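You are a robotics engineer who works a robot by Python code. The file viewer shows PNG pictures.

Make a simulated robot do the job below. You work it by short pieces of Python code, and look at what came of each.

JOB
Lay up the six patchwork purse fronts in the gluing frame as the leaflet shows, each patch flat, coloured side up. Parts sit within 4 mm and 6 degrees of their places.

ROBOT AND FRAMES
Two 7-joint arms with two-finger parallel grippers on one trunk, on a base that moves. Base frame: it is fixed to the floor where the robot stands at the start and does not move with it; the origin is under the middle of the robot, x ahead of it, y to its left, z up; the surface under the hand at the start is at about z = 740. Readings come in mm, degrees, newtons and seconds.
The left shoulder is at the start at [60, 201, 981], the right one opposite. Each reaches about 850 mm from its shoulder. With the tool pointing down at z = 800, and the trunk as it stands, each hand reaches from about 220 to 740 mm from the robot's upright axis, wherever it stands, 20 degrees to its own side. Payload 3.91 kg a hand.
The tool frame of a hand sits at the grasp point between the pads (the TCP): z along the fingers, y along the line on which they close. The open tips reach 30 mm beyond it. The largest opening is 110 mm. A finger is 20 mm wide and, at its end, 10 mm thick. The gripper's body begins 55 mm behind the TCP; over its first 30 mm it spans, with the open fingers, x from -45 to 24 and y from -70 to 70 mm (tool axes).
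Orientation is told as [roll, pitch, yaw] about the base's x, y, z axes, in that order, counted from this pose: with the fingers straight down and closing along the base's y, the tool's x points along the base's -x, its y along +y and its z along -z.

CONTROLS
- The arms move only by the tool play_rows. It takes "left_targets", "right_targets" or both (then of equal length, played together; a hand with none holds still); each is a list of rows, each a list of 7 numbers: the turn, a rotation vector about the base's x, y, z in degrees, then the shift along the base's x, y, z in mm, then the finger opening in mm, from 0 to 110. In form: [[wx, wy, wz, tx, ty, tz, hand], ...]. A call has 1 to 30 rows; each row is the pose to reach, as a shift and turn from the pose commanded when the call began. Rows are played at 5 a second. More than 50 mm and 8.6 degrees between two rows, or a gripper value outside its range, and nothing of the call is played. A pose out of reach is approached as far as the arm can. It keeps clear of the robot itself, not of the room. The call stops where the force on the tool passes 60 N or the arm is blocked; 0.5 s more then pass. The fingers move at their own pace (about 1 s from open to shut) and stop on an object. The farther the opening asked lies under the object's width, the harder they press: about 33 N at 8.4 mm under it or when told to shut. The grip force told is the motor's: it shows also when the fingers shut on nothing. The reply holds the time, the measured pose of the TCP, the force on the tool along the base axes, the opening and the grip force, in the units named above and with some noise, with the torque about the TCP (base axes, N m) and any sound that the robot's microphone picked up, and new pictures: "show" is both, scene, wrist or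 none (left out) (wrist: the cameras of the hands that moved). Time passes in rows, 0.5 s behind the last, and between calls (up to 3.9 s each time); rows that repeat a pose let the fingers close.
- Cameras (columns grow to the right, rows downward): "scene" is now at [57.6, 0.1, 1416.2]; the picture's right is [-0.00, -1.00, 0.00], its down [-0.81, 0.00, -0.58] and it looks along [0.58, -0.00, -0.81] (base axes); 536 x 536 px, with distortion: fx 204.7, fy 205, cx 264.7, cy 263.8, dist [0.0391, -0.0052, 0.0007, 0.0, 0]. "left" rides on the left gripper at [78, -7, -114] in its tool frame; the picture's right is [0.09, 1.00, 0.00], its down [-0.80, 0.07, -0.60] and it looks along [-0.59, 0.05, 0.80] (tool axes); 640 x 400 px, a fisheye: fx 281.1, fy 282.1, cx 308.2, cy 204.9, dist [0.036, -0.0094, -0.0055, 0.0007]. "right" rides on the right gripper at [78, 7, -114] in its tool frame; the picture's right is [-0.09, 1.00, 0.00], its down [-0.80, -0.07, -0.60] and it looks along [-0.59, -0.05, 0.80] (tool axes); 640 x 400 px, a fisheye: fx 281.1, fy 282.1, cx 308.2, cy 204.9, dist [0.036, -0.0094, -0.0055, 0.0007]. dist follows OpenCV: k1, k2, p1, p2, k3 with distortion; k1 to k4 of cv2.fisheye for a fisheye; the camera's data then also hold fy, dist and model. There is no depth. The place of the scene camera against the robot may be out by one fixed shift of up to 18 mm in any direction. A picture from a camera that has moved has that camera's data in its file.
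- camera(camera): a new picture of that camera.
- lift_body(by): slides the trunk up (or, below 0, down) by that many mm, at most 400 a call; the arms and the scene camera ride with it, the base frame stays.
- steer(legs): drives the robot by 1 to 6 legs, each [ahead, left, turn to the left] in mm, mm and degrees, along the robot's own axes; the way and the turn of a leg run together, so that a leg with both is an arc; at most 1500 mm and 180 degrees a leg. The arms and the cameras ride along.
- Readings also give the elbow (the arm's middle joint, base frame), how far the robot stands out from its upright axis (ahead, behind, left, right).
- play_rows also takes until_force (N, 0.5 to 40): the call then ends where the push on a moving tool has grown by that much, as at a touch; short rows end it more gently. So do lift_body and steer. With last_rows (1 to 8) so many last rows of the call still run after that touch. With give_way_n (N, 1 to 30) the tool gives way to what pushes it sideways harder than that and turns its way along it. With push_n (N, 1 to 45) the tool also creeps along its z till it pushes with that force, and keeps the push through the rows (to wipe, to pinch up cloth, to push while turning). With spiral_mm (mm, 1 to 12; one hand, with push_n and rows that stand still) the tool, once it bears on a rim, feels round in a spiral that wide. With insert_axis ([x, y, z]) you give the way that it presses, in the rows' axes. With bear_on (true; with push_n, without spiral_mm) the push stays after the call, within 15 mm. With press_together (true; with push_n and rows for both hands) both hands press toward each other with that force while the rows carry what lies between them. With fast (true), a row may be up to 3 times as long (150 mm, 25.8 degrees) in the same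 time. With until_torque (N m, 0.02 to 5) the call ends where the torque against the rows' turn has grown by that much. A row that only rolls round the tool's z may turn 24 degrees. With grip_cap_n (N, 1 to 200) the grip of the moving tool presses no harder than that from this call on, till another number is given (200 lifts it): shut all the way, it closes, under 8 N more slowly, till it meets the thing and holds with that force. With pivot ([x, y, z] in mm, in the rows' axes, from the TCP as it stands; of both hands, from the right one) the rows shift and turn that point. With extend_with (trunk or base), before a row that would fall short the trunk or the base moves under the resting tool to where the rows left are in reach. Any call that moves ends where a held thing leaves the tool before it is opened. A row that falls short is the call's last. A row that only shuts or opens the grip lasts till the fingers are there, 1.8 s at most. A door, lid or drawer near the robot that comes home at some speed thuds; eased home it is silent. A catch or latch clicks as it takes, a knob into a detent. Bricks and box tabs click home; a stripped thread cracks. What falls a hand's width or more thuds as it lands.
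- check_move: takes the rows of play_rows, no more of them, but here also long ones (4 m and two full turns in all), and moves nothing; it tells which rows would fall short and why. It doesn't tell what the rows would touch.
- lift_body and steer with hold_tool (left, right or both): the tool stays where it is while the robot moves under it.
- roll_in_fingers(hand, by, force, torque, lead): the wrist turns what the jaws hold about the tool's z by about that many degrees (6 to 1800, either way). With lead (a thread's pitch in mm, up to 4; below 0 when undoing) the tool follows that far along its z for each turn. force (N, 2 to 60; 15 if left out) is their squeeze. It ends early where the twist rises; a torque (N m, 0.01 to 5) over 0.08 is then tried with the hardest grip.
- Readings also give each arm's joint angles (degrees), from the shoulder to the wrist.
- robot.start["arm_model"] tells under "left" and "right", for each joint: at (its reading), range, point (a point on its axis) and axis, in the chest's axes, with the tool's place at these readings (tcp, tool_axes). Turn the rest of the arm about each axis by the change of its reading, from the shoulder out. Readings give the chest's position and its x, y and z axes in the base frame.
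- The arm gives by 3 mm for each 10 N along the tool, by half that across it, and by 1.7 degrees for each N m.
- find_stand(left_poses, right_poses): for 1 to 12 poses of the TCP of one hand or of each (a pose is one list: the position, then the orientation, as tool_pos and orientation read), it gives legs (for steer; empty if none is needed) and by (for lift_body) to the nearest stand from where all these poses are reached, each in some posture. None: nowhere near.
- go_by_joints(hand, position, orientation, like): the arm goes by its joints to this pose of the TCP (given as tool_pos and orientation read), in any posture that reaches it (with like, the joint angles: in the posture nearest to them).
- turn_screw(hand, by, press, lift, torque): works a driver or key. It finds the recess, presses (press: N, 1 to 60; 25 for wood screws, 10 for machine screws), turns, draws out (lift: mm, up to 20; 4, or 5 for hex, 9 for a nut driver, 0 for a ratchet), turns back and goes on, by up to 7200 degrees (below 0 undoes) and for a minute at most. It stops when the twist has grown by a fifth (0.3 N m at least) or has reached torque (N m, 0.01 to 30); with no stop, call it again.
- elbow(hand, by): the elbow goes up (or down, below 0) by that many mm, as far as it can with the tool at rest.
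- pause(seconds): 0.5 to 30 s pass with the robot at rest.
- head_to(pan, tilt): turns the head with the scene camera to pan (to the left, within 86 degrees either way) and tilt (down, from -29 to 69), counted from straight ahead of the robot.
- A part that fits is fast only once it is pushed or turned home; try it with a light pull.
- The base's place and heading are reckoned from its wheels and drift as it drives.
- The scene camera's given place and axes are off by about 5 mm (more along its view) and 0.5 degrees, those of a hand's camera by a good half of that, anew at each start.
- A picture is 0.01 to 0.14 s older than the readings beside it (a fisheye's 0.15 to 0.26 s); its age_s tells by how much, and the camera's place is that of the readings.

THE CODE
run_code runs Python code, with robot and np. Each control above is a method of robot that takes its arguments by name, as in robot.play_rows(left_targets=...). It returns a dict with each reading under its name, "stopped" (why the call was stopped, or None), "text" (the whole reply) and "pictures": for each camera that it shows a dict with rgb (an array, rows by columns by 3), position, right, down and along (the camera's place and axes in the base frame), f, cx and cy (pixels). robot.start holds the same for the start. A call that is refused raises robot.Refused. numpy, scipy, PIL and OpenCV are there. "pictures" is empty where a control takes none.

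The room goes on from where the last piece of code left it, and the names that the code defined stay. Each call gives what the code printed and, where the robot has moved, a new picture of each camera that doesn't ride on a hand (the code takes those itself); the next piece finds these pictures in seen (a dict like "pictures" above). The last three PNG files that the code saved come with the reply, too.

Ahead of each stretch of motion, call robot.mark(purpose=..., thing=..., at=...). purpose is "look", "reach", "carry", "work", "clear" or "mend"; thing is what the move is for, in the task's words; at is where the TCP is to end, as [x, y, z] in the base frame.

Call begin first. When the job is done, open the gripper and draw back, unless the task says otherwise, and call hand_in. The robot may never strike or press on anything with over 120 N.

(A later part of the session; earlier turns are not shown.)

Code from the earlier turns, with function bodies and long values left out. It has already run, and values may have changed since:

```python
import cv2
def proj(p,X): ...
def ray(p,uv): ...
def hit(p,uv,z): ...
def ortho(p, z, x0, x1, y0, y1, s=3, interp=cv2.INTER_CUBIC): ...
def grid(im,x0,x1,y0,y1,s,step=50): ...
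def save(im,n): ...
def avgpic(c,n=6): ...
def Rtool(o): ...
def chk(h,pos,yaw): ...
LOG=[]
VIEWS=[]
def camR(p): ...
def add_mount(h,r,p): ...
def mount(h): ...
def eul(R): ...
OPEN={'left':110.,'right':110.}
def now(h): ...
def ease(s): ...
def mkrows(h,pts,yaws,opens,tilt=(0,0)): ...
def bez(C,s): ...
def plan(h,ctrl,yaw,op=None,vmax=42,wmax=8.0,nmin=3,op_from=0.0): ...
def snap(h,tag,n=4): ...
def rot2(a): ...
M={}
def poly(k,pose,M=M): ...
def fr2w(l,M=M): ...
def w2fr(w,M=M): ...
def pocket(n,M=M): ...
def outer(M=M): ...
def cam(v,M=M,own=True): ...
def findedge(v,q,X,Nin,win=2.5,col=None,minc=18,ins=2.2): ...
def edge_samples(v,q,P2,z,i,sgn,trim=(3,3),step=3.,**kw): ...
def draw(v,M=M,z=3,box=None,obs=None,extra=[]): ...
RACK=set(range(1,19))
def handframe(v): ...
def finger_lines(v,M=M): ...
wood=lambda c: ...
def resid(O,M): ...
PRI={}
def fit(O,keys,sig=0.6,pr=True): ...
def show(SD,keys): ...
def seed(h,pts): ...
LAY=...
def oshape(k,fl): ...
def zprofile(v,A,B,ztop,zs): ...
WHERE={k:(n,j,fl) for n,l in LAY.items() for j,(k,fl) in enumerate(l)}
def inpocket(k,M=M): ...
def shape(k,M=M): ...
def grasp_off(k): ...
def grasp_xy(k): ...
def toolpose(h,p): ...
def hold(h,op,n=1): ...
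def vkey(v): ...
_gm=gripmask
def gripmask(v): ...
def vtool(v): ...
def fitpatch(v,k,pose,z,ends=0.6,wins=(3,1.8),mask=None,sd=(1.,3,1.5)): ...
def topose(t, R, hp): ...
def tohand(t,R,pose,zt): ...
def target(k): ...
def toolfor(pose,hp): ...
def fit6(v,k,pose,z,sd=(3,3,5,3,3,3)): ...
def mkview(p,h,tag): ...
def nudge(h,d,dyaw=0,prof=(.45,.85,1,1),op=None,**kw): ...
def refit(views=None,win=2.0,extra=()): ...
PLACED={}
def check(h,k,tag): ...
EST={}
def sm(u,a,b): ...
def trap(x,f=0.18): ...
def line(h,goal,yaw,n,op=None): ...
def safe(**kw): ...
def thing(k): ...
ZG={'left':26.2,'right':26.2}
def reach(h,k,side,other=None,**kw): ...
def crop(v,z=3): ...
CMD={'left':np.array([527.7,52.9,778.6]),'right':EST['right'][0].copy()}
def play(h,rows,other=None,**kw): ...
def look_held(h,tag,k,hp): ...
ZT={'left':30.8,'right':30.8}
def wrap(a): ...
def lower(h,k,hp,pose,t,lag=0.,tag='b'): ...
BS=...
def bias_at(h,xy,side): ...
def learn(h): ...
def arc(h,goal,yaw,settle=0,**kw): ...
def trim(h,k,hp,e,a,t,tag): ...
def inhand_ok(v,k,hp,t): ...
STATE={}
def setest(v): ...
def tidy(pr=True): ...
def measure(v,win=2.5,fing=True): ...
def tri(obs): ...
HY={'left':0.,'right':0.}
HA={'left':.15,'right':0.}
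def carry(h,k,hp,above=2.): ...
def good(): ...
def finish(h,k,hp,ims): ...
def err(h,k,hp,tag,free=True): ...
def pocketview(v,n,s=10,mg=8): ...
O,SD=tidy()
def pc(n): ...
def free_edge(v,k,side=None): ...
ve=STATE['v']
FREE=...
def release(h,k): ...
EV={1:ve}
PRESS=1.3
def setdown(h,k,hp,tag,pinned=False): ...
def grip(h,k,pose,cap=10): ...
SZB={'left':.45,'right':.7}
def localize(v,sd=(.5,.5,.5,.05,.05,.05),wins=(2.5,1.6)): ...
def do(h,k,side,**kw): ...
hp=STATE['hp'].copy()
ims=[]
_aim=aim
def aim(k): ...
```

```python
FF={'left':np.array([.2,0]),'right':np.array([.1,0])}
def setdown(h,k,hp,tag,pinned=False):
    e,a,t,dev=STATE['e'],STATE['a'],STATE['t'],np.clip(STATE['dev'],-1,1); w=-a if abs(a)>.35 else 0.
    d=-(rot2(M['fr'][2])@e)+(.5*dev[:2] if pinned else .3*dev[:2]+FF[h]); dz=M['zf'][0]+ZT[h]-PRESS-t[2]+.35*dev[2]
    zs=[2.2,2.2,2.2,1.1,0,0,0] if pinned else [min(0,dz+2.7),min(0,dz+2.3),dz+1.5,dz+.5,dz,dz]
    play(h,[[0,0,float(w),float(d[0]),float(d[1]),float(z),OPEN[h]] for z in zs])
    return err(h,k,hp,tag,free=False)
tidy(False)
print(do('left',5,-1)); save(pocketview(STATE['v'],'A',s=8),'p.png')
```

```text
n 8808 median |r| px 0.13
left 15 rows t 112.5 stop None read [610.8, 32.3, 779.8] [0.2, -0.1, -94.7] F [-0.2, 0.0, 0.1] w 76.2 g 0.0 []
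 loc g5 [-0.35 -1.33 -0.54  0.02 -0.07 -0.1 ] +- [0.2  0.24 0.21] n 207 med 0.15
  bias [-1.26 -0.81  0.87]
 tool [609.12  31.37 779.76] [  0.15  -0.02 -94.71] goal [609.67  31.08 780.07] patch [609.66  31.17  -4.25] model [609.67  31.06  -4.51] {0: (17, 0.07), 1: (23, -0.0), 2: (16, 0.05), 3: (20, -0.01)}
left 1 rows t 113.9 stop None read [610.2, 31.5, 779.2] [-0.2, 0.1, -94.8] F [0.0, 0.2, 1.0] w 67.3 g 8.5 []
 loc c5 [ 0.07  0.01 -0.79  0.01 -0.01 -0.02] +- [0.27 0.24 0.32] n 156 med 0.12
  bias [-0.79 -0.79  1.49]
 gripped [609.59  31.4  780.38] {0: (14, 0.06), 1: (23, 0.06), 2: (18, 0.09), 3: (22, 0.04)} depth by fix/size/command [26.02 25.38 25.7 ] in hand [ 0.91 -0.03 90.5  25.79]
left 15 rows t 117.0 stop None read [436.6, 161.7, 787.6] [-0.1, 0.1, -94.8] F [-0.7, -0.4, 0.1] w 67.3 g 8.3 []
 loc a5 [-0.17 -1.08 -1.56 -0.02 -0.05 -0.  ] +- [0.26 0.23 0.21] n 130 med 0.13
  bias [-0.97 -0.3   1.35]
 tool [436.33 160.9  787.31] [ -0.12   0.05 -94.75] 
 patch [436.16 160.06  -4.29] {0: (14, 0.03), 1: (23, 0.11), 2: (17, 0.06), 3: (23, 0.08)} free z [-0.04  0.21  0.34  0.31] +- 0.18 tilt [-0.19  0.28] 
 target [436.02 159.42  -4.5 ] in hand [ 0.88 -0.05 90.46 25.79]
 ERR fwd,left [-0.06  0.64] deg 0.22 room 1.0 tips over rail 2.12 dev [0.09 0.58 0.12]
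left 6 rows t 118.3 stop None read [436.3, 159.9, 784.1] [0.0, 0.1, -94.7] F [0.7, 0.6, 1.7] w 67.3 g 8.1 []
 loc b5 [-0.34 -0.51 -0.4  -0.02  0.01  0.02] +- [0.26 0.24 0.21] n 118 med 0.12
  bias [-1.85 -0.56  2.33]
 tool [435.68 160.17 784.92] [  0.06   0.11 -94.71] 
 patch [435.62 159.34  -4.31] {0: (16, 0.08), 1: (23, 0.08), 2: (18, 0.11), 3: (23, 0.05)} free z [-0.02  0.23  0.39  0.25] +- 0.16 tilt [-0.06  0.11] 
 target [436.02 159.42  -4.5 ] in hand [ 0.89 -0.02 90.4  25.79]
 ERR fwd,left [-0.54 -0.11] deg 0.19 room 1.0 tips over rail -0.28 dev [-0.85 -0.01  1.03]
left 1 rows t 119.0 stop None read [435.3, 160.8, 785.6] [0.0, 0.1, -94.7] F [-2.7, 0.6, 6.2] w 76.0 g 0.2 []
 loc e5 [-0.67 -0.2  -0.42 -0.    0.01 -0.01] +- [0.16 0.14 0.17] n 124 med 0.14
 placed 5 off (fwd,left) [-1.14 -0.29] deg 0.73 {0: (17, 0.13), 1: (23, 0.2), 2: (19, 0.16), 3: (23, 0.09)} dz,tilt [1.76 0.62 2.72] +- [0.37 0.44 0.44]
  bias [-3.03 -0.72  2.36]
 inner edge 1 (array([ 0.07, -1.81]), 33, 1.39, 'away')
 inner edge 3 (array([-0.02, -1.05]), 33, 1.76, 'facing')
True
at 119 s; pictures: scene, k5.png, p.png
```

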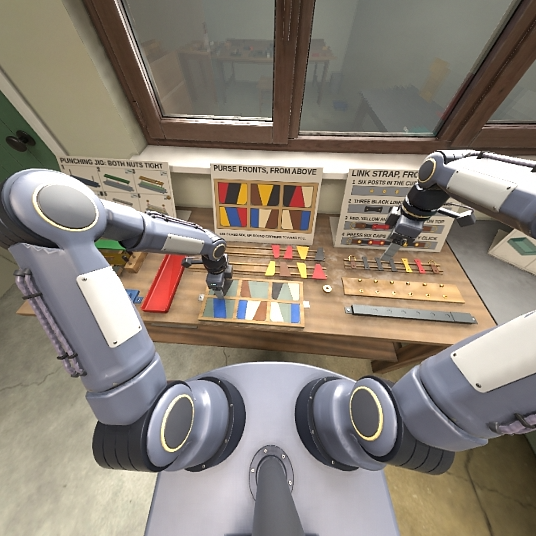

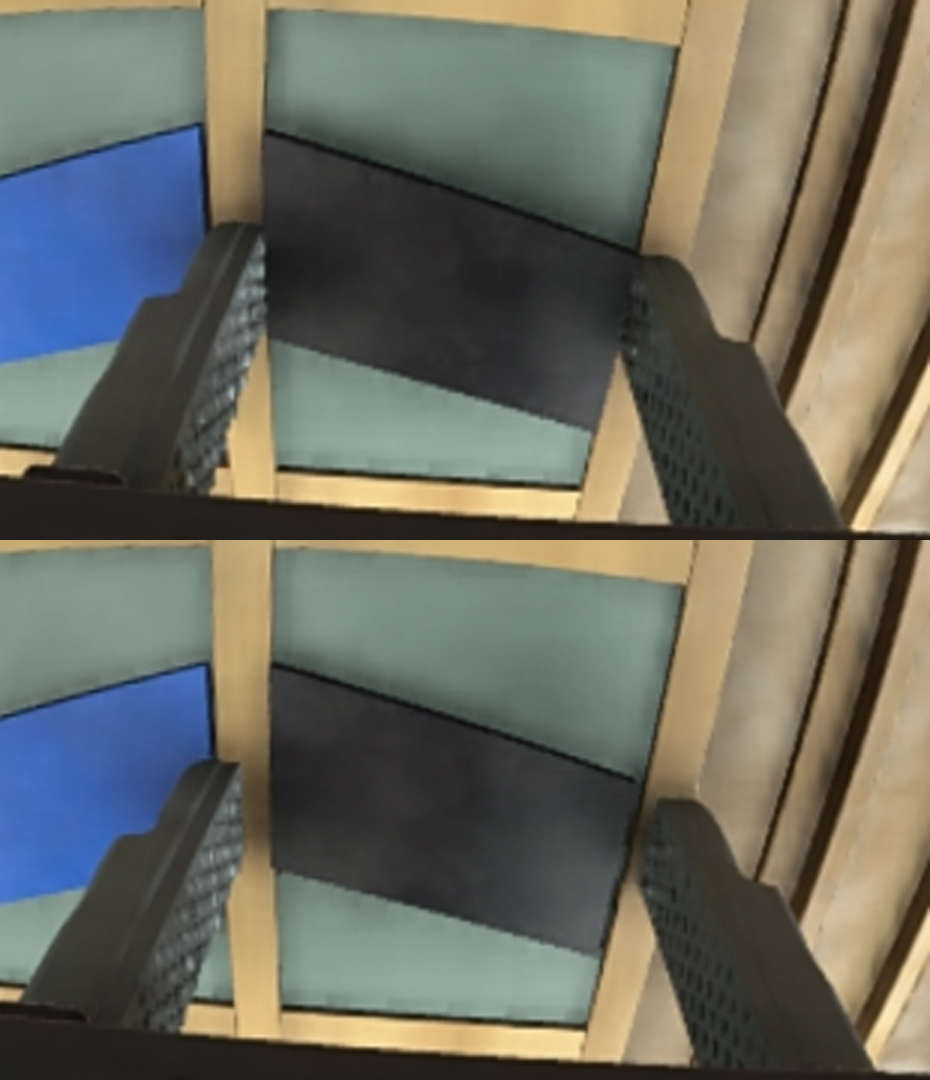

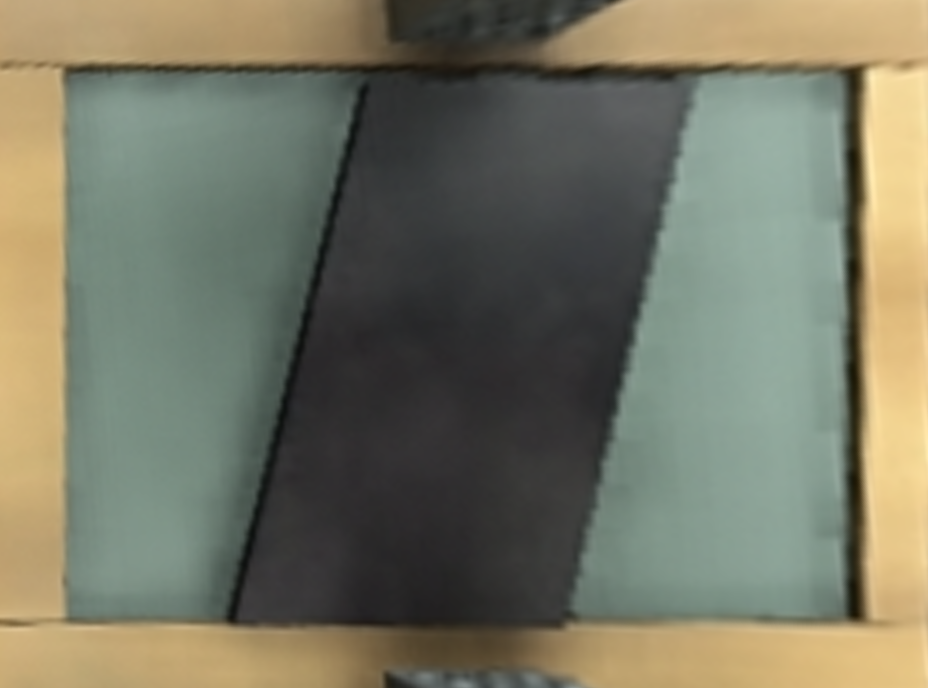

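```python
f=rot2(M['fr'][2])@[1,0]
robot.mark(purpose='mend',thing='black middle patch of the far left purse front, resting on the rail',at=[440.5,160.,786.])
rows=[[0,0,0,float(f[0]*s),float(f[1]*s),2.1,76.] for s in (0.3,2,3.3,4.1,4.1,4.1,4.1)]
r=play('left',rows)
v=check('left',5,'e5m'); setest(v); print(free_edge(v,5,1),free_edge(v,5,3))
save(crop(v,4),'l.png'); save(pocketview(v,'A',s=8),'p.png')
```

```text
left 7 rows t 120.4 stop None read [440.5, 160.4, 787.1] [-0.1, 0.1, -94.7] F [0.3, -0.8, 0.2] w 76.4 g 0.0 []
 loc e5m [-0.46 -0.45 -1.56  0.   -0.01 -0.01] +- [0.16 0.14 0.17] n 132 med 0.12
 placed 5 off (fwd,left) [-0.63  0.29] deg 0.02 {0: (14, 0.18), 1: (23, -0.03), 2: (9, 0.47), 3: (20, -0.01)} dz,tilt [ 1.42  1.33 -0.17] +- [0.3  0.39 0.56]
  bias [-1.   -0.89  1.51]
(array([0.11, 0.19]), 33, 1.38, 'away') (array([0.01, 0.21]), 33, 1.74, 'facing')
at 120 s; pictures: scene, l.png, p.png
```

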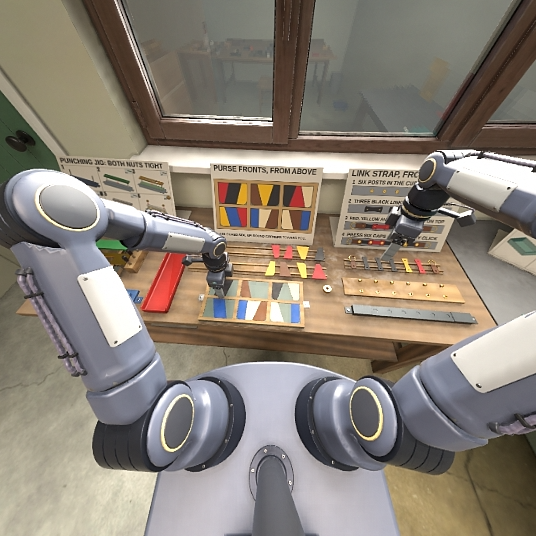

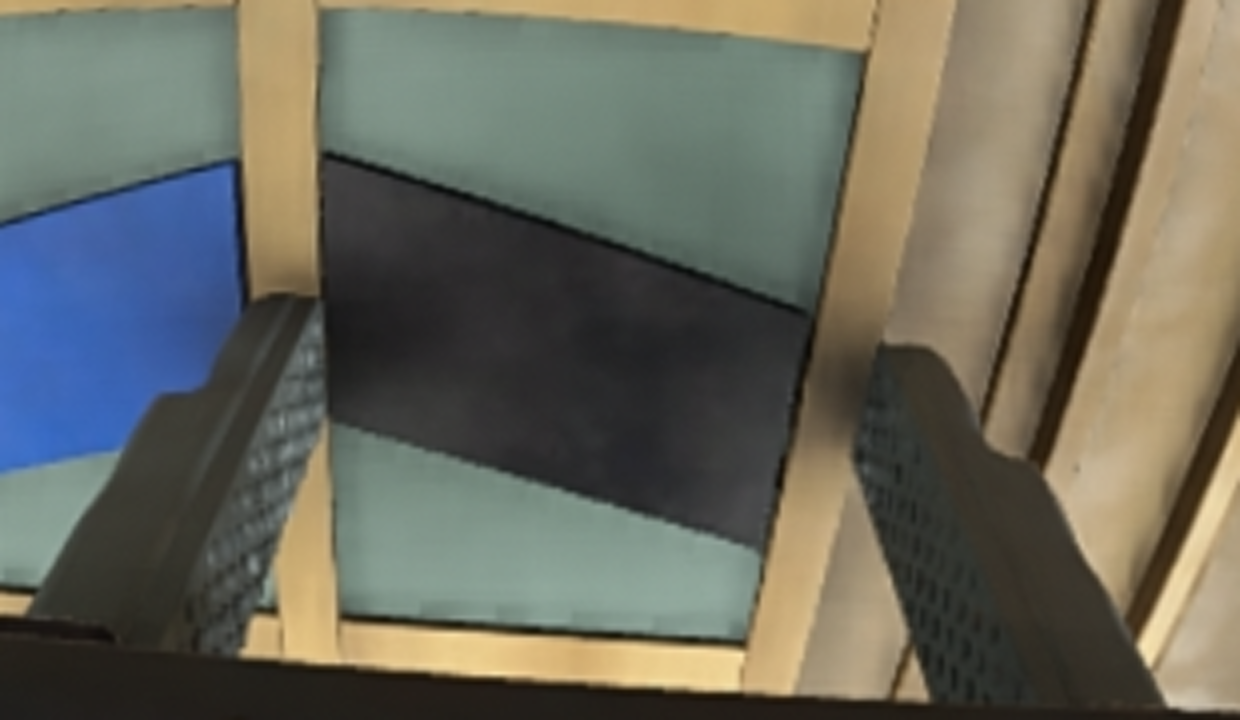

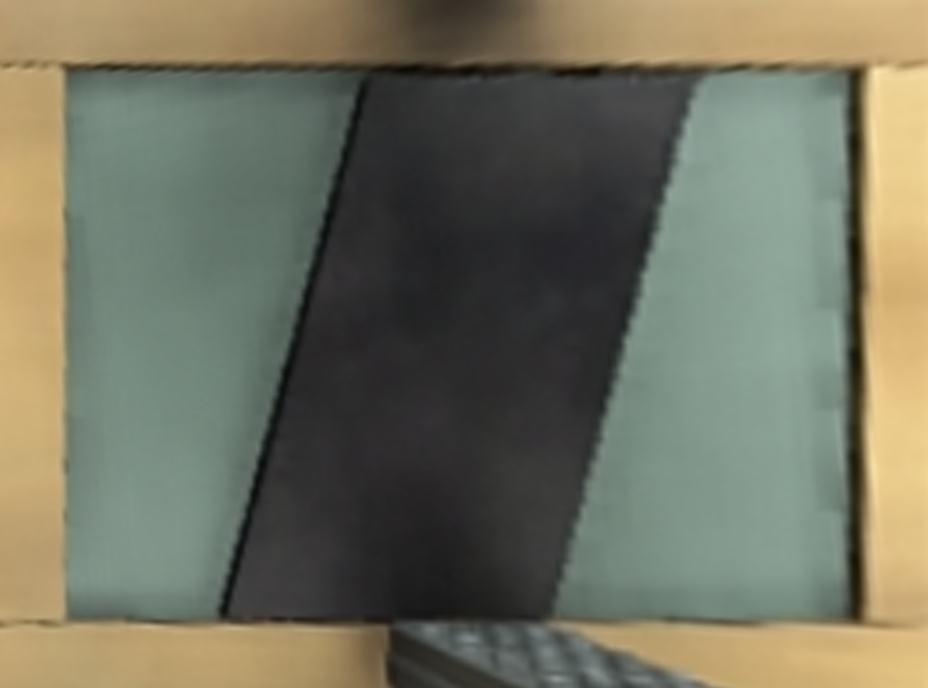

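```python
FREE[5,1]=np.array([.11,.19]); FREE[5,3]=np.array([.01,.21]); EV[5]=v
tidy(False)
def bezrows(h,ctrl,yaw,n,op=None,settle=0):
    t,y0=EST[h]; u=np.arange(1,n+1)/n; s=.7*ease(u)+.3*u; pts=bez([t]+ctrl,s); op=OPEN[h] if op is None else op
    rows=[[0,0,float((yaw-y0)*a),*map(float,q-t),float(OPEN[h]+(op-OPEN[h])*a)] for q,a in zip(pts,s)]
    return rows+[rows[-1]]*settle
EST['right']=(CMD['right'].copy(),LOG[-1]['right_orientation'][2])
g=grasp_xy(9); tl=EST['left'][0]
rr=bezrows('right',[[g[0]-20,g[1]-20,900],[g[0],g[1],860],[g[0],g[1],815]],M['p9'][2]+90,14,settle=2)
lr=bezrows('left',[[tl[0],tl[1],900],[420,330,960],[390,470,970]],EST['left'][1],16)
for r_ in (rr,lr): print(np.linalg.norm(np.diff(np.vstack([np.zeros(3),np.array(r_)[:,3:6]]),axis=0),axis=1).max())
robot.mark(purpose='reach',thing=thing(9),at=[round(float(g[0]),1),round(float(g[1]),1),780.])
r=play('right',rr,other=('left',lr))
v=snap('right','h9'); v['rack']=set(RACK); localize(v,sd=(1.5,1.5,1.5,.15,.15,.15),wins=(4,2)); setest(v)
save(draw(v,z=3,box=(60,0,580,260),obs=v['O']),'a.png')
```

```text
n 9172 median |r| px 0.13
31.181281997566828
35.51576456178605
right 16 rows t 124.6 stop None read [590.9, -212.8, 816.0] [0.1, 0.2, 85.1] F [0.1, -0.7, 0.7] w 75.4 g 0.1 []
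 loc h9 [-0.89 -1.08  0.02  0.   -0.   -0.01] +- [0.37 0.35 0.37] n 252 med 0.21
  bias [-0.54 -0.26  2.2 ]
at 125 s; pictures: scene, a.png
```

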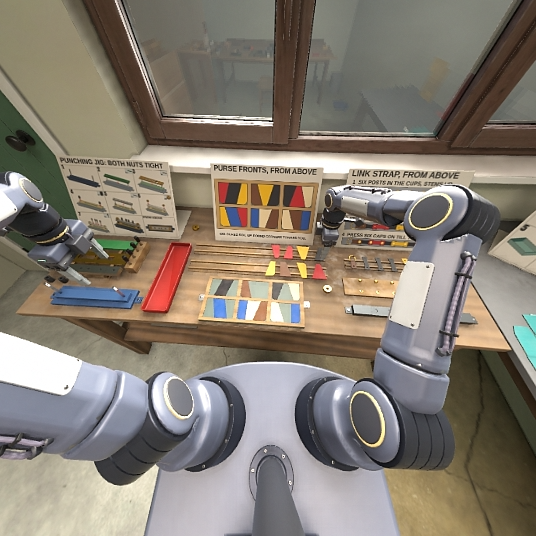

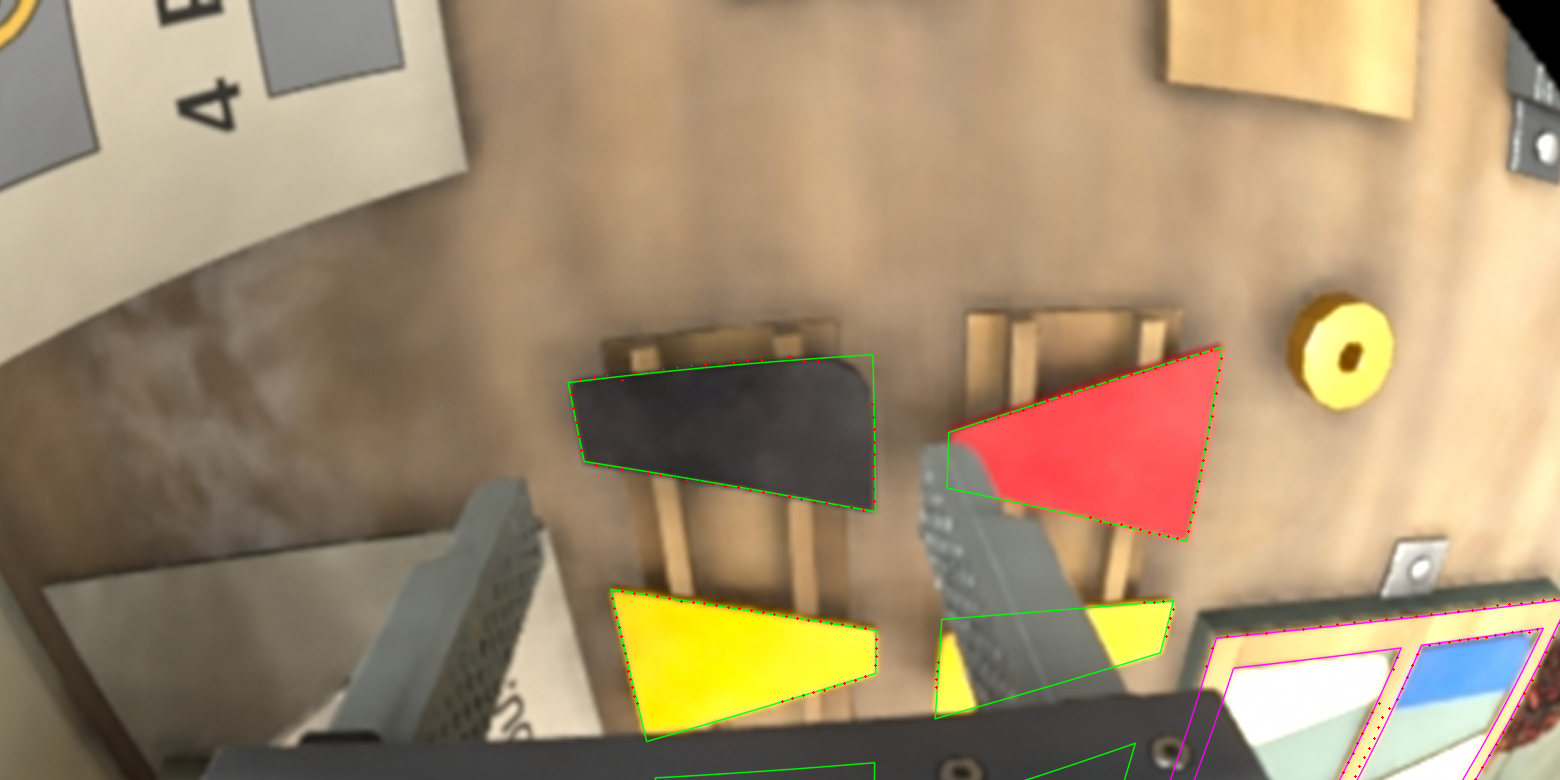

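```python
PRI['fright']=(np.r_[0,0,0,0,M['fleft'][4:6]],np.array([.5,.5,.5,.15,.1,.1])); M['fright'][4:6]=M['fleft'][4:6]
def drawf(v,z=8):
    q=cam(v,own=False); im=cv2.resize(v['rgb'],None,fx=z,fy=z,interpolation=cv2.INTER_CUBIC); cs=[]
    for A,B,N in finger_lines(v):
        uv=(proj(q,np.linspace(A,B,8))+.5)*z-.5; cv2.polylines(im,[np.round(uv*16).astype(np.int32)],False,(0,255,0),1,cv2.LINE_AA,4); cs.append(uv.mean(0))
    for o in O:
        if o['v'] is v and o['kind']=='g':
            for u in o['uv']: cv2.circle(im,tuple(np.round((u+.5)*z-.5).astype(int).tolist()),2,(255,0,0),-1)
    return np.hstack([im[int(c[1])-200:int(c[1])+450,int(c[0])-190:int(c[0])+190] for c in(cs[1],cs[4])])
O,SD=tidy()
V={w['hand']+w['tag']:w for w in VIEWS}
save(np.vstack([np.hstack([drawf(V['righth9']),drawf(V['rightpark'])]),np.hstack([drawf(V['rightstart']),drawf(V['lefth12'])])]),'f.png')
r=resid(O,M)
for w in VIEWS:
    if w['hand']=='right' or w['tag'] in('h12','g12','g14'): print(w['hand'],w['tag'],w['width'],[(o['i'],len(a),round(float(np.median(a)),2)) for o,a in zip(O,r) if o['v'] is w and o['kind']=='g'])
```

```text
n 9446 median |r| px 0.132
zp [754.3] +- [0.6]
zf [754.29] +- [0.6]
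fr [387.33  50.79  -4.51] +- [0.25 0.26 0.06]
fd [ 70.02 100.02  80.   112.   169.81 349.73] +- [0.04 0.04 0.03 0.03 0.12 0.18]
cleft [-0.35  0.36  3.99 -0.11  0.09 -0.04] +- [0.26 0.39 0.52 0.03 0.04 0.05]
fleft [-0.13  0.08 -0.01 -0.15 -0.39  0.78] +- [0.33 0.24 0.45 0.09 0.09 0.16]
cright [ 3.57 -1.45 -1.53 -0.4   0.15 -0.12] +- [0.47 0.56 0.54 0.09 0.08 0.07]
fright [ 0.03  0.29 -0.07 -0.04 -0.38  0.8 ] +- [0.42 0.37 0.45 0.13 0.1  0.09]
gap [1.34] +- [0.1]
6 s
right start 110 [(0, 2, -1.45), (1, 5, -0.6), (3, 7, -1.99), (4, 6, -0.3)]
left h12 78.9 [(0, 7, 0.0), (1, 3, -0.5), (2, 3, -0.24), (3, 7, -0.28), (4, 8, -0.26), (5, 3, -0.15)]
left g12 75.2 [(1, 3, 0.09), (3, 10, 0.17), (4, 5, 0.2)]
left g14 76.3 [(0, 7, 0.01), (1, 4, -0.3), (3, 9, -0.05), (4, 3, 0.01)]
right park 75.4 [(0, 10, 0.13), (1, 7, -0.01), (3, 7, -1.55), (4, 6, 0.84)]
right h9 75.4 [(0, 10, 0.02), (1, 7, 0.14), (3, 7, -0.41)]
at 125 s; pictures: f.png
```

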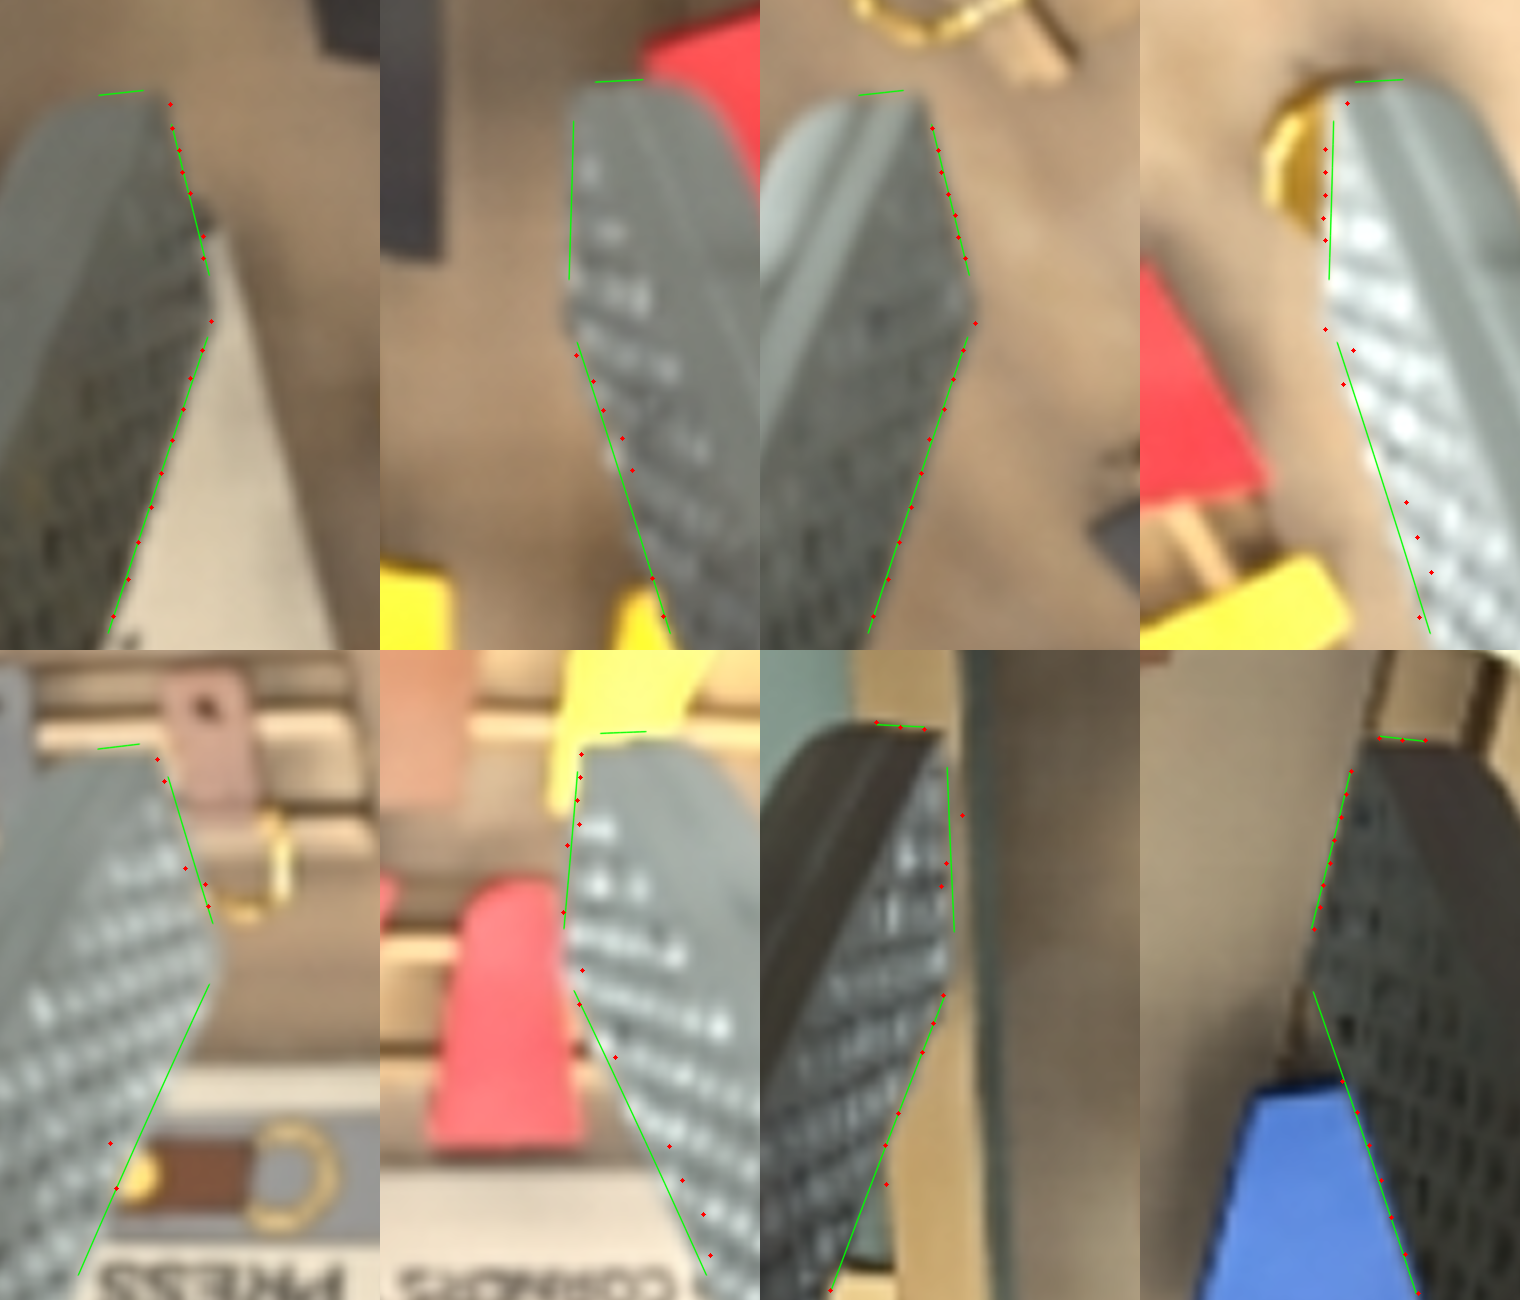

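```python
v=V['righth9']; setest(v); learn('right'); print(BS['right'],eul(vtool(v)[1]),LOG[-1]['right_orientation'])
ZG['right']=25.4
def aim(k):
    tg,room=_aim(k); tg[:2]+=rot2(M['fr'][2])@[.05,0]; return tg,room
goal=np.r_[grasp_xy(9),M['zp'][0]+ZG['right']]; t,y=EST['right']; d=goal-t; w=M['p9'][2]+90-y
r=play('right',[[0,0,float(w*a),float(d[0]*a),float(d[1]*a),float(d[2]*b),76.] for a,b in[(.6,.15),(1,.45),(1,.75),(1,.93),(1,1),(1,1)]])
v=snap('right','g9'); v['rack']=set(RACK); localize(v,sd=(1,1,1,.1,.1,.1),wins=(3.5,1.8)); setest(v); t,R=vtool(v)
pose,info=fitpatch(v,9,M['p9'],M['zp'][0],ends=1,mask=_gm(dict(v,mg=.5))); print(t,eul(R),goal,pose,M['p9'],info)
c0=crop(v)
v,hp=grip('right',9,pose); c1=crop(v)
save(np.vstack([c0,c1]),'l.png')
if 24<hp[3]<26.6:
    hp=carry('right',9,hp,above=2.); v,t,pose,e,a=err('right',9,hp,'a')
    save(np.vstack([c0,c1,crop(v)]),'l.png'); save(draw(v,z=3,box=(60,0,580,260),obs=v['O'],extra=[(poly(9,pose),t[2]-hp[3])]),'a.png')
```

```text
bias [-0.55  0.8   2.48]
[((np.float64(589.2967645713899), np.float64(-214.70547154834537), 1), (np.float64(-0.5533832655279411), np.float64(0.7995824271276888), np.float64(2.4778852088579697)))] [ 0.06  0.2  84.99] [0.1, 0.2, 85.1]
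right 6 rows t 126.0 stop None read [590.5, -216.3, 778.0] [0.2, 0.2, 85.2] F [0.2, -0.2, 0.5] w 75.4 g 0.0 []
 loc g9 [ 0.8  -0.05  0.08 -0.   -0.03 -0.01] +- [0.26 0.28 0.39] n 184 med 0.16
  bias [-0.36 -0.04  0.62]
[ 590.02 -216.53  777.84] [ 0.18  0.15 85.02] [ 589.83 -215.69  779.7 ] [ 589.67 -215.65   -4.93] [ 589.82 -215.74   -4.84] {0: (6, -0.69), 1: (19, -0.06), 2: (12, -0.09), 3: (23, -0.03)}
right 1 rows t 127.4 stop None read [590.5, -215.8, 778.0] [-0.1, 0.1, 85.1] F [0.1, 0.0, 0.0] w 67.3 g 9.3 []
 loc c9 [-0.47 -0.11 -0.   -0.02  0.04 -0.03] +- [0.31 0.29 0.39] n 148 med 0.15
  bias [ 0.01 -0.19  0.87]
 gripped [ 590.39 -216.68  778.09] {0: (9, -0.08), 1: (19, 0.39), 2: (14, 0.03), 3: (23, 0.07)} depth by fix/size/command [23.79 23.89 25.4 ] in hand [  1.94  -0.36 -90.19  23.9 ]
at 127 s; pictures: scene, l.png
```

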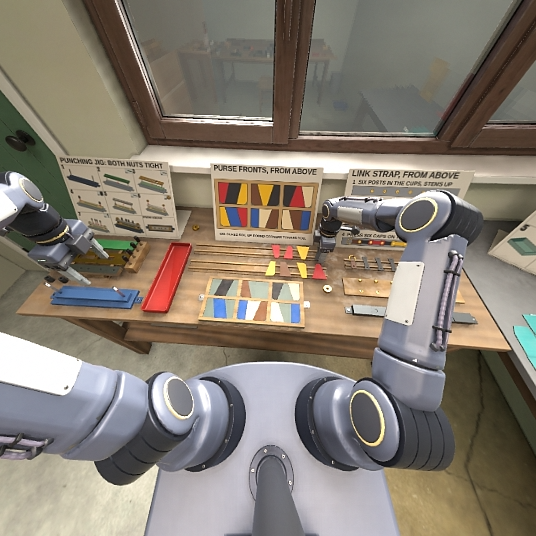

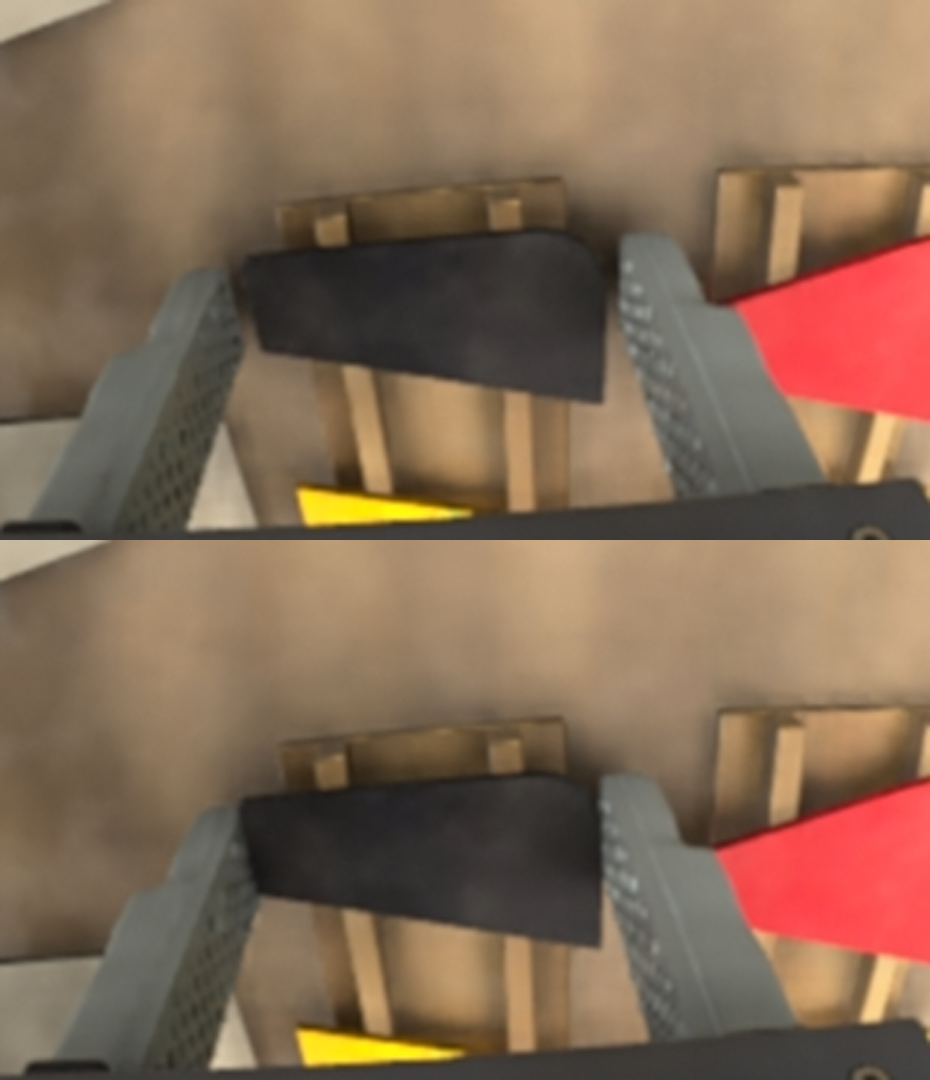

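```python
for n,val in dict(A=[12,30,-30,-12],B=[28,8,-28,-8],C=[8,28,-8,-28],D=[30,12,-12,-30],E=[20,20,-26,-4],F=[26,4,-20,-20]).items():
    print(n,M['m'+n]-val); PRI['m'+n]=(np.array(val,float),np.full(4,.15))
_es=edge_samples
DARK=[False]
def edge_samples(v,q,P2,z,i,sgn,**kw):
    e=_es(v,q,P2,z,i,sgn,**kw)
    if e and v['hand']=='right' and sgn==1 and i%2==1 and 'col' not in kw:
        c=np.round(proj(q,np.r_[P2.mean(0),z])).astype(int)
        if 0<=c[0]<640 and 0<=c[1]<400:
            px=v['rgb'][c[1],c[0]].astype(int)
            t=P2[(i+1)%4]-P2[i]; n=np.array([-t[1],t[0]])
            if np.ptp(px)<22 and px.max()<135 and n@(q['position'][:2]-P2[i])>0: return None
    return e
old={k:inpocket(k) for k in PLACED}
tidy()
for (k,i) in FREE: S0,S1=old[k],inpocket(k); a,b=((1,2) if i==1 else (0,3)); FREE[k,i]=FREE[k,i]+np.array([S0[a,1]-S1[a,1],S0[b,1]-S1[b,1]])
print(FREE)
localize(v); t,R=vtool(v); p2,info=fitpatch(v,9,pose,t[2]-23.9); hp=tohand(t,R,p2,23.9); print(hp,info); setest(v)
BS['right']=[]; learn('right'); HY['right']=-.3; HA['right']=-.1
hp=carry('right',9,hp,above=2.); v,t,pose,e,a=err('right',9,hp,'a')
save(crop(v,4),'l.png'); save(draw(v,z=3,box=(60,0,580,260),obs=v['O'],extra=[(poly(9,pose),t[2]-hp[3])]),'a.png')
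```

```text
A [0.07 0.19 0.05 0.23]
B [ 0.29  0.22 -0.02 -0.23]
C [ 0.25 -0.15  0.19  0.25]
D [-0.43 -0.31 -0.28 -0.24]
E [ 0.08  0.31 -0.21 -0.02]
F [-0.16 -0.32 -0.22 -0.16]
n 9627 median |r| px 0.135
zp [754.34] +- [0.58]
zf [754.33] +- [0.58]
fr [387.26  50.78  -4.51] +- [0.24 0.26 0.05]
fd [ 70.02 100.02  80.   112.   169.82 349.74] +- [0.04 0.04 0.03 0.03 0.12 0.18]
cleft [-0.39  0.39  3.95 -0.11  0.09 -0.04] +- [0.26 0.38 0.51 0.03 0.04 0.05]
fleft [-0.15  0.04 -0.03 -0.15 -0.38  0.78] +- [0.33 0.24 0.45 0.09 0.09 0.16]
cright [ 3.62 -1.5  -1.88 -0.39  0.12 -0.13] +- [0.44 0.51 0.52 0.08 0.07 0.06]
fright [-0.11  0.21 -0.04  0.03 -0.44  0.8 ] +- [0.39 0.36 0.45 0.1  0.08 0.09]
gap [1.35] +- [0.09]
6 s
{(12, 1): array([-0.5 , -0.37]), (14, 1): array([-0.19, -0.02]), (10, 1): array([ 0.11, -0.33]), (11, 3): array([0.64, 0.68]), (2, 3): array([0.46, 0.29]), (13, 3): array([-0.53, -0.39]), (1, 1): array([-0.58, -0.2 ]), (3, 1): array([-0.97, -1.59]), (3, 3): array([-0.72, -1.09]), (4, 1): array([-0.59, -0.64]), (4, 3): array([-0.47, -0.67]), (5, 1): array([0.12, 0.35]), (5, 3): array([0.07, 0.37])}
 loc c9 [-0.33 -0.05  0.18 -0.01  0.01 -0.01] +- [0.27 0.24 0.32] n 145 med 0.19
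[  1.86  -0.32 -89.44  23.9 ] {0: (9, 0.06), 2: (14, -0.03), 3: (23, 0.02)}
  bias [0.27 0.04 1.05]
right 18 rows t 131.1 stop None read [425.2, 13.9, 786.4] [0.4, 0.3, 85.5] F [0.6, 1.1, 0.3] w 67.3 g 9.5 []
 loc a9 [-0.32  0.61 -0.24 -0.01  0.01 -0.06] +- [0.17 0.23 0.12] n 355 med 0.22
  bias [-0.03  1.06  0.69]
 tool [423.78  13.05 786.77] [ 0.28  0.36 85.38] 
 patch [424.09  14.7   -4.26] {0: (9, -0.1), 2: (14, -0.01), 3: (23, -0.0)} free z [-0.01  0.07 -0.15  0.52] +- 0.28 tilt [-0.19  0.65] 
 target [424.47  13.86  -4.51] in hand [  1.81  -0.29 -89.63  23.9 ]
 ERR fwd,left [-0.5   0.81] deg 0.25 room 1.0 tips over rail 1.64 dev [-0.29  1.03 -0.36]
at 131 s; pictures: scene, l.png, a.png
```

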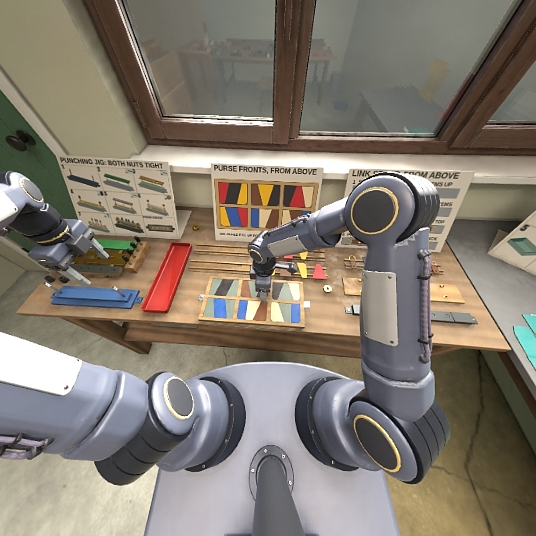

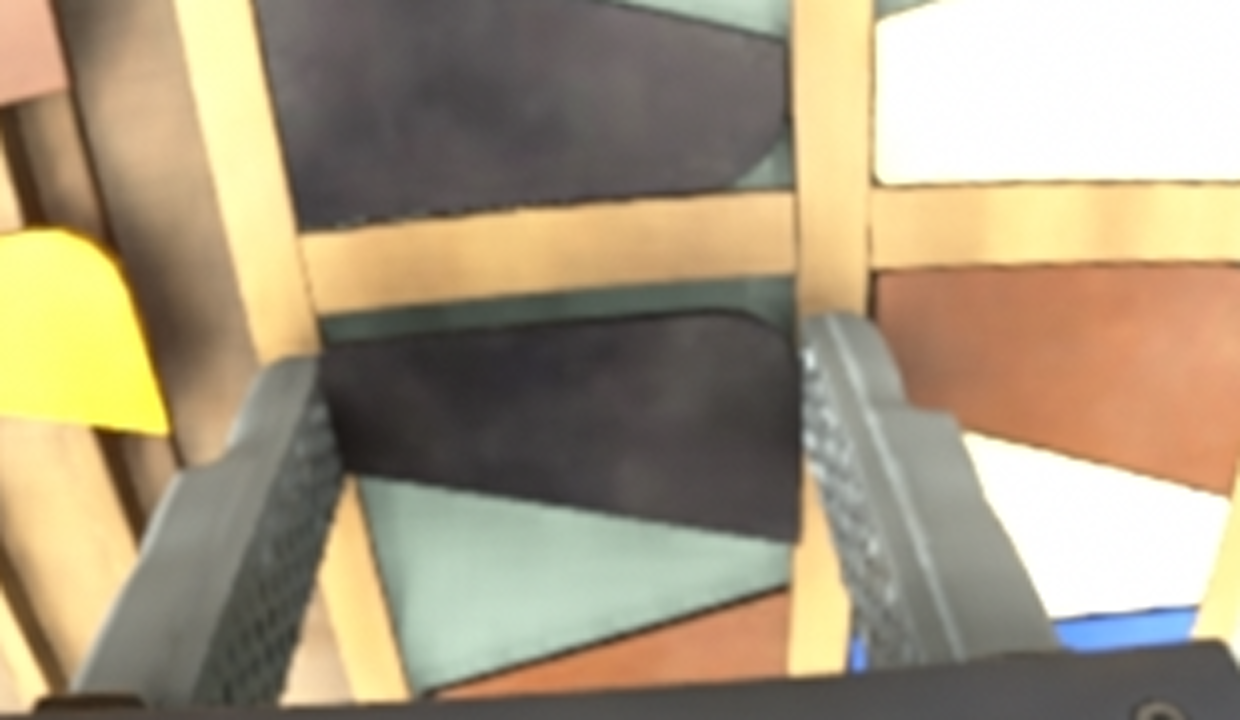

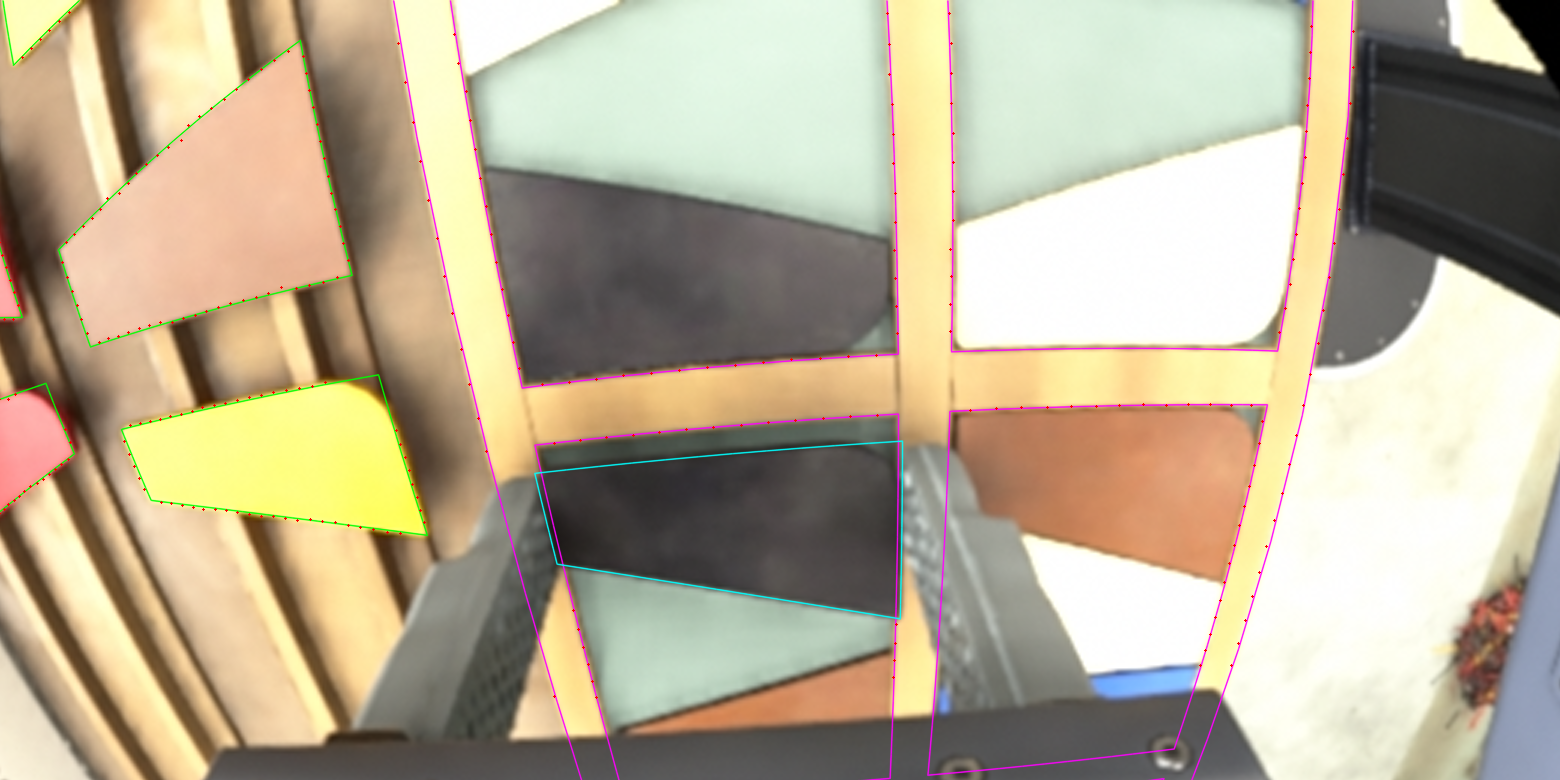

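```python
CLR=.7
def trim(h,k,hp,tag):
    e,a,t,dev=STATE['e'],STATE['a'],STATE['t'],np.clip(STATE['dev'],-1,1); w=-a if abs(a)>.45 else 0.
    d=-(rot2(M['fr'][2])@e)+.3*dev[:2]; dz=M['zf'][0]+ZT[h]+CLR-t[2]+.35*dev[2]; dz=dz if abs(dz)>.4 else 0.
    play(h,[[0,0,float(w),float(d[0]),float(d[1]),float(dz),OPEN[h]]]*5)
    return err(h,k,hp,tag)
def good():
    e,a,room,t=STATE['e'],STATE['a'],STATE['room'],STATE['t']
    return abs(e[0])<.5 and abs(e[1])<max(.35,min(room-.45,.65)) and abs(a)<.55 and t[2]-M['zf'][0]-30.8<1.7
def release(h,k):
    robot.mark(purpose='clear',thing=thing(k),at=[round(float(x),1) for x in EST[h][0]])
    d=.6*np.clip(STATE['dev'][:2],-.6,.6)-1.2*(rot2(M['fr'][2])@STATE['e'])
    r=play(h,[[0,0,0,float(d[0]),float(d[1]),0,76.]]); v=check(h,k,f'e{k}'); setest(v); n,j,_=WHERE[k]
    for i in ([1],[1,3],[3])[j]:
        f=free_edge(v,k,i); print(' inner edge',i,f)
        FREE[k,i]=f[0] if f else np.ones(2)*((PLACED[k][:2]-target(k)[:2])@rot2(M['fr'][2]))[1]
    EV[k]=v; return v
def finish(h,k,hp,ims):
    for tag in 'bt':
        if good(): break
        trim(h,k,hp,tag)
    ims.append(crop(STATE['v']))
    if not good(): print('NOT RELEASED'); return False
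    v=release(h,k); ims.append(crop(v)); STATE['v']=v; return True
tidy(); VIEWS.pop(); BS['right'].pop()
v,t,pose,e,a=err('right',9,hp,'a'); STATE['dev']=np.zeros(3)
ims=[]; print(finish('right',9,hp,ims)); save(np.vstack(ims),'k9.png'); save(pocketview(STATE['v'],'B',s=8),'p.png')
```

```text
n 9978 median |r| px 0.138
zp [754.37] +- [0.56]
zf [754.37] +- [0.56]
fr [387.28  50.76  -4.51] +- [0.24 0.25 0.05]
fd [ 70.02 100.02  80.   112.   169.83 349.74] +- [0.04 0.04 0.03 0.03 0.12 0.18]
cleft [-0.38  0.43  3.94 -0.11  0.09 -0.04] +- [0.25 0.37 0.49 0.03 0.04 0.05]
fleft [-0.17  0.05 -0.04 -0.15 -0.38  0.79] +- [0.33 0.24 0.45 0.09 0.09 0.16]
cright [ 3.67 -1.42 -1.83 -0.38  0.12 -0.12] +- [0.4  0.48 0.5  0.07 0.06 0.06]
fright [-0.18  0.24 -0.03  0.02 -0.44  0.8 ] +- [0.37 0.34 0.44 0.1  0.08 0.09]
gap [1.36] +- [0.08]
7 s
 loc a9 [-0.26  0.53 -0.23 -0.    0.01 -0.05] +- [0.17 0.23 0.11] n 355 med 0.2
  bias [-0.01  1.06  0.69]
 tool [423.8   13.05 786.78] [ 0.28  0.36 85.4 ] 
 patch [424.1   14.7   -4.26] {0: (9, -0.12), 2: (14, -0.02), 3: (23, -0.0)} free z [-0.02  0.08 -0.16  0.5 ] +- 0.28 tilt [-0.15  0.59] 
 target [424.49  13.84  -4.51] in hand [  1.82  -0.28 -89.65  23.9 ]
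 ERR fwd,left [-0.5   0.83] deg 0.25 room 1.0 tips over rail 1.61 dev [-0.27  1.02 -0.36]
right 5 rows t 132.2 stop None read [424.2, 12.8, 786.1] [0.4, 0.3, 85.5] F [-0.1, -0.6, -0.7] w 67.3 g 9.1 []
 loc b9 [ 0.95 -0.29 -0.03  0.02  0.1  -0.11] +- [0.17 0.24 0.11] n 357 med 0.19
  bias [-0.69  0.7   1.02]
 tool [423.56  11.83 786.19] [ 0.21  0.35 85.4 ] 
 patch [423.89  13.47  -4.26] {0: (7, -0.07), 2: (14, -0.03), 3: (23, -0.01)} free z [-0.01  0.09 -0.2   0.49] +- 0.29 tilt [-0.02  0.52] 
 target [424.49  13.84  -4.51] in hand [  1.81  -0.29 -89.66  23.9 ]
 ERR fwd,left [-0.62 -0.42] deg 0.24 room 1.0 tips over rail 1.03 dev [-0.68 -0.35  0.32]
right 5 rows t 133.3 stop None read [425.4, 13.4, 787.6] [0.4, 0.3, 85.5] F [0.0, 0.5, 0.6] w 67.3 g 8.9 []
 loc t9 [ 0.18  0.66 -0.19  0.01  0.09 -0.06] +- [0.17 0.23 0.11] n 355 med 0.19
  bias [0.46 0.93 0.74]
 tool [425.15  12.32 785.91] [ 0.23  0.29 85.41] 
 patch [425.41  14.03  -4.23] {0: (7, -0.03), 2: (14, 0.08), 3: (23, -0.01)} free z [-0.08  0.05 -0.06  0.54] +- 0.3 tilt [0.39 0.88] 
 target [424.49  13.84  -4.51] in hand [  1.85  -0.22 -89.63  23.9 ]
 ERR fwd,left [0.85 0.27] deg 0.28 room 1.0 tips over rail 0.75 dev [ 0.8   0.05 -0.12]
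NOT RELEASED
False
at 133 s; pictures: scene, k9.png, p.png
```

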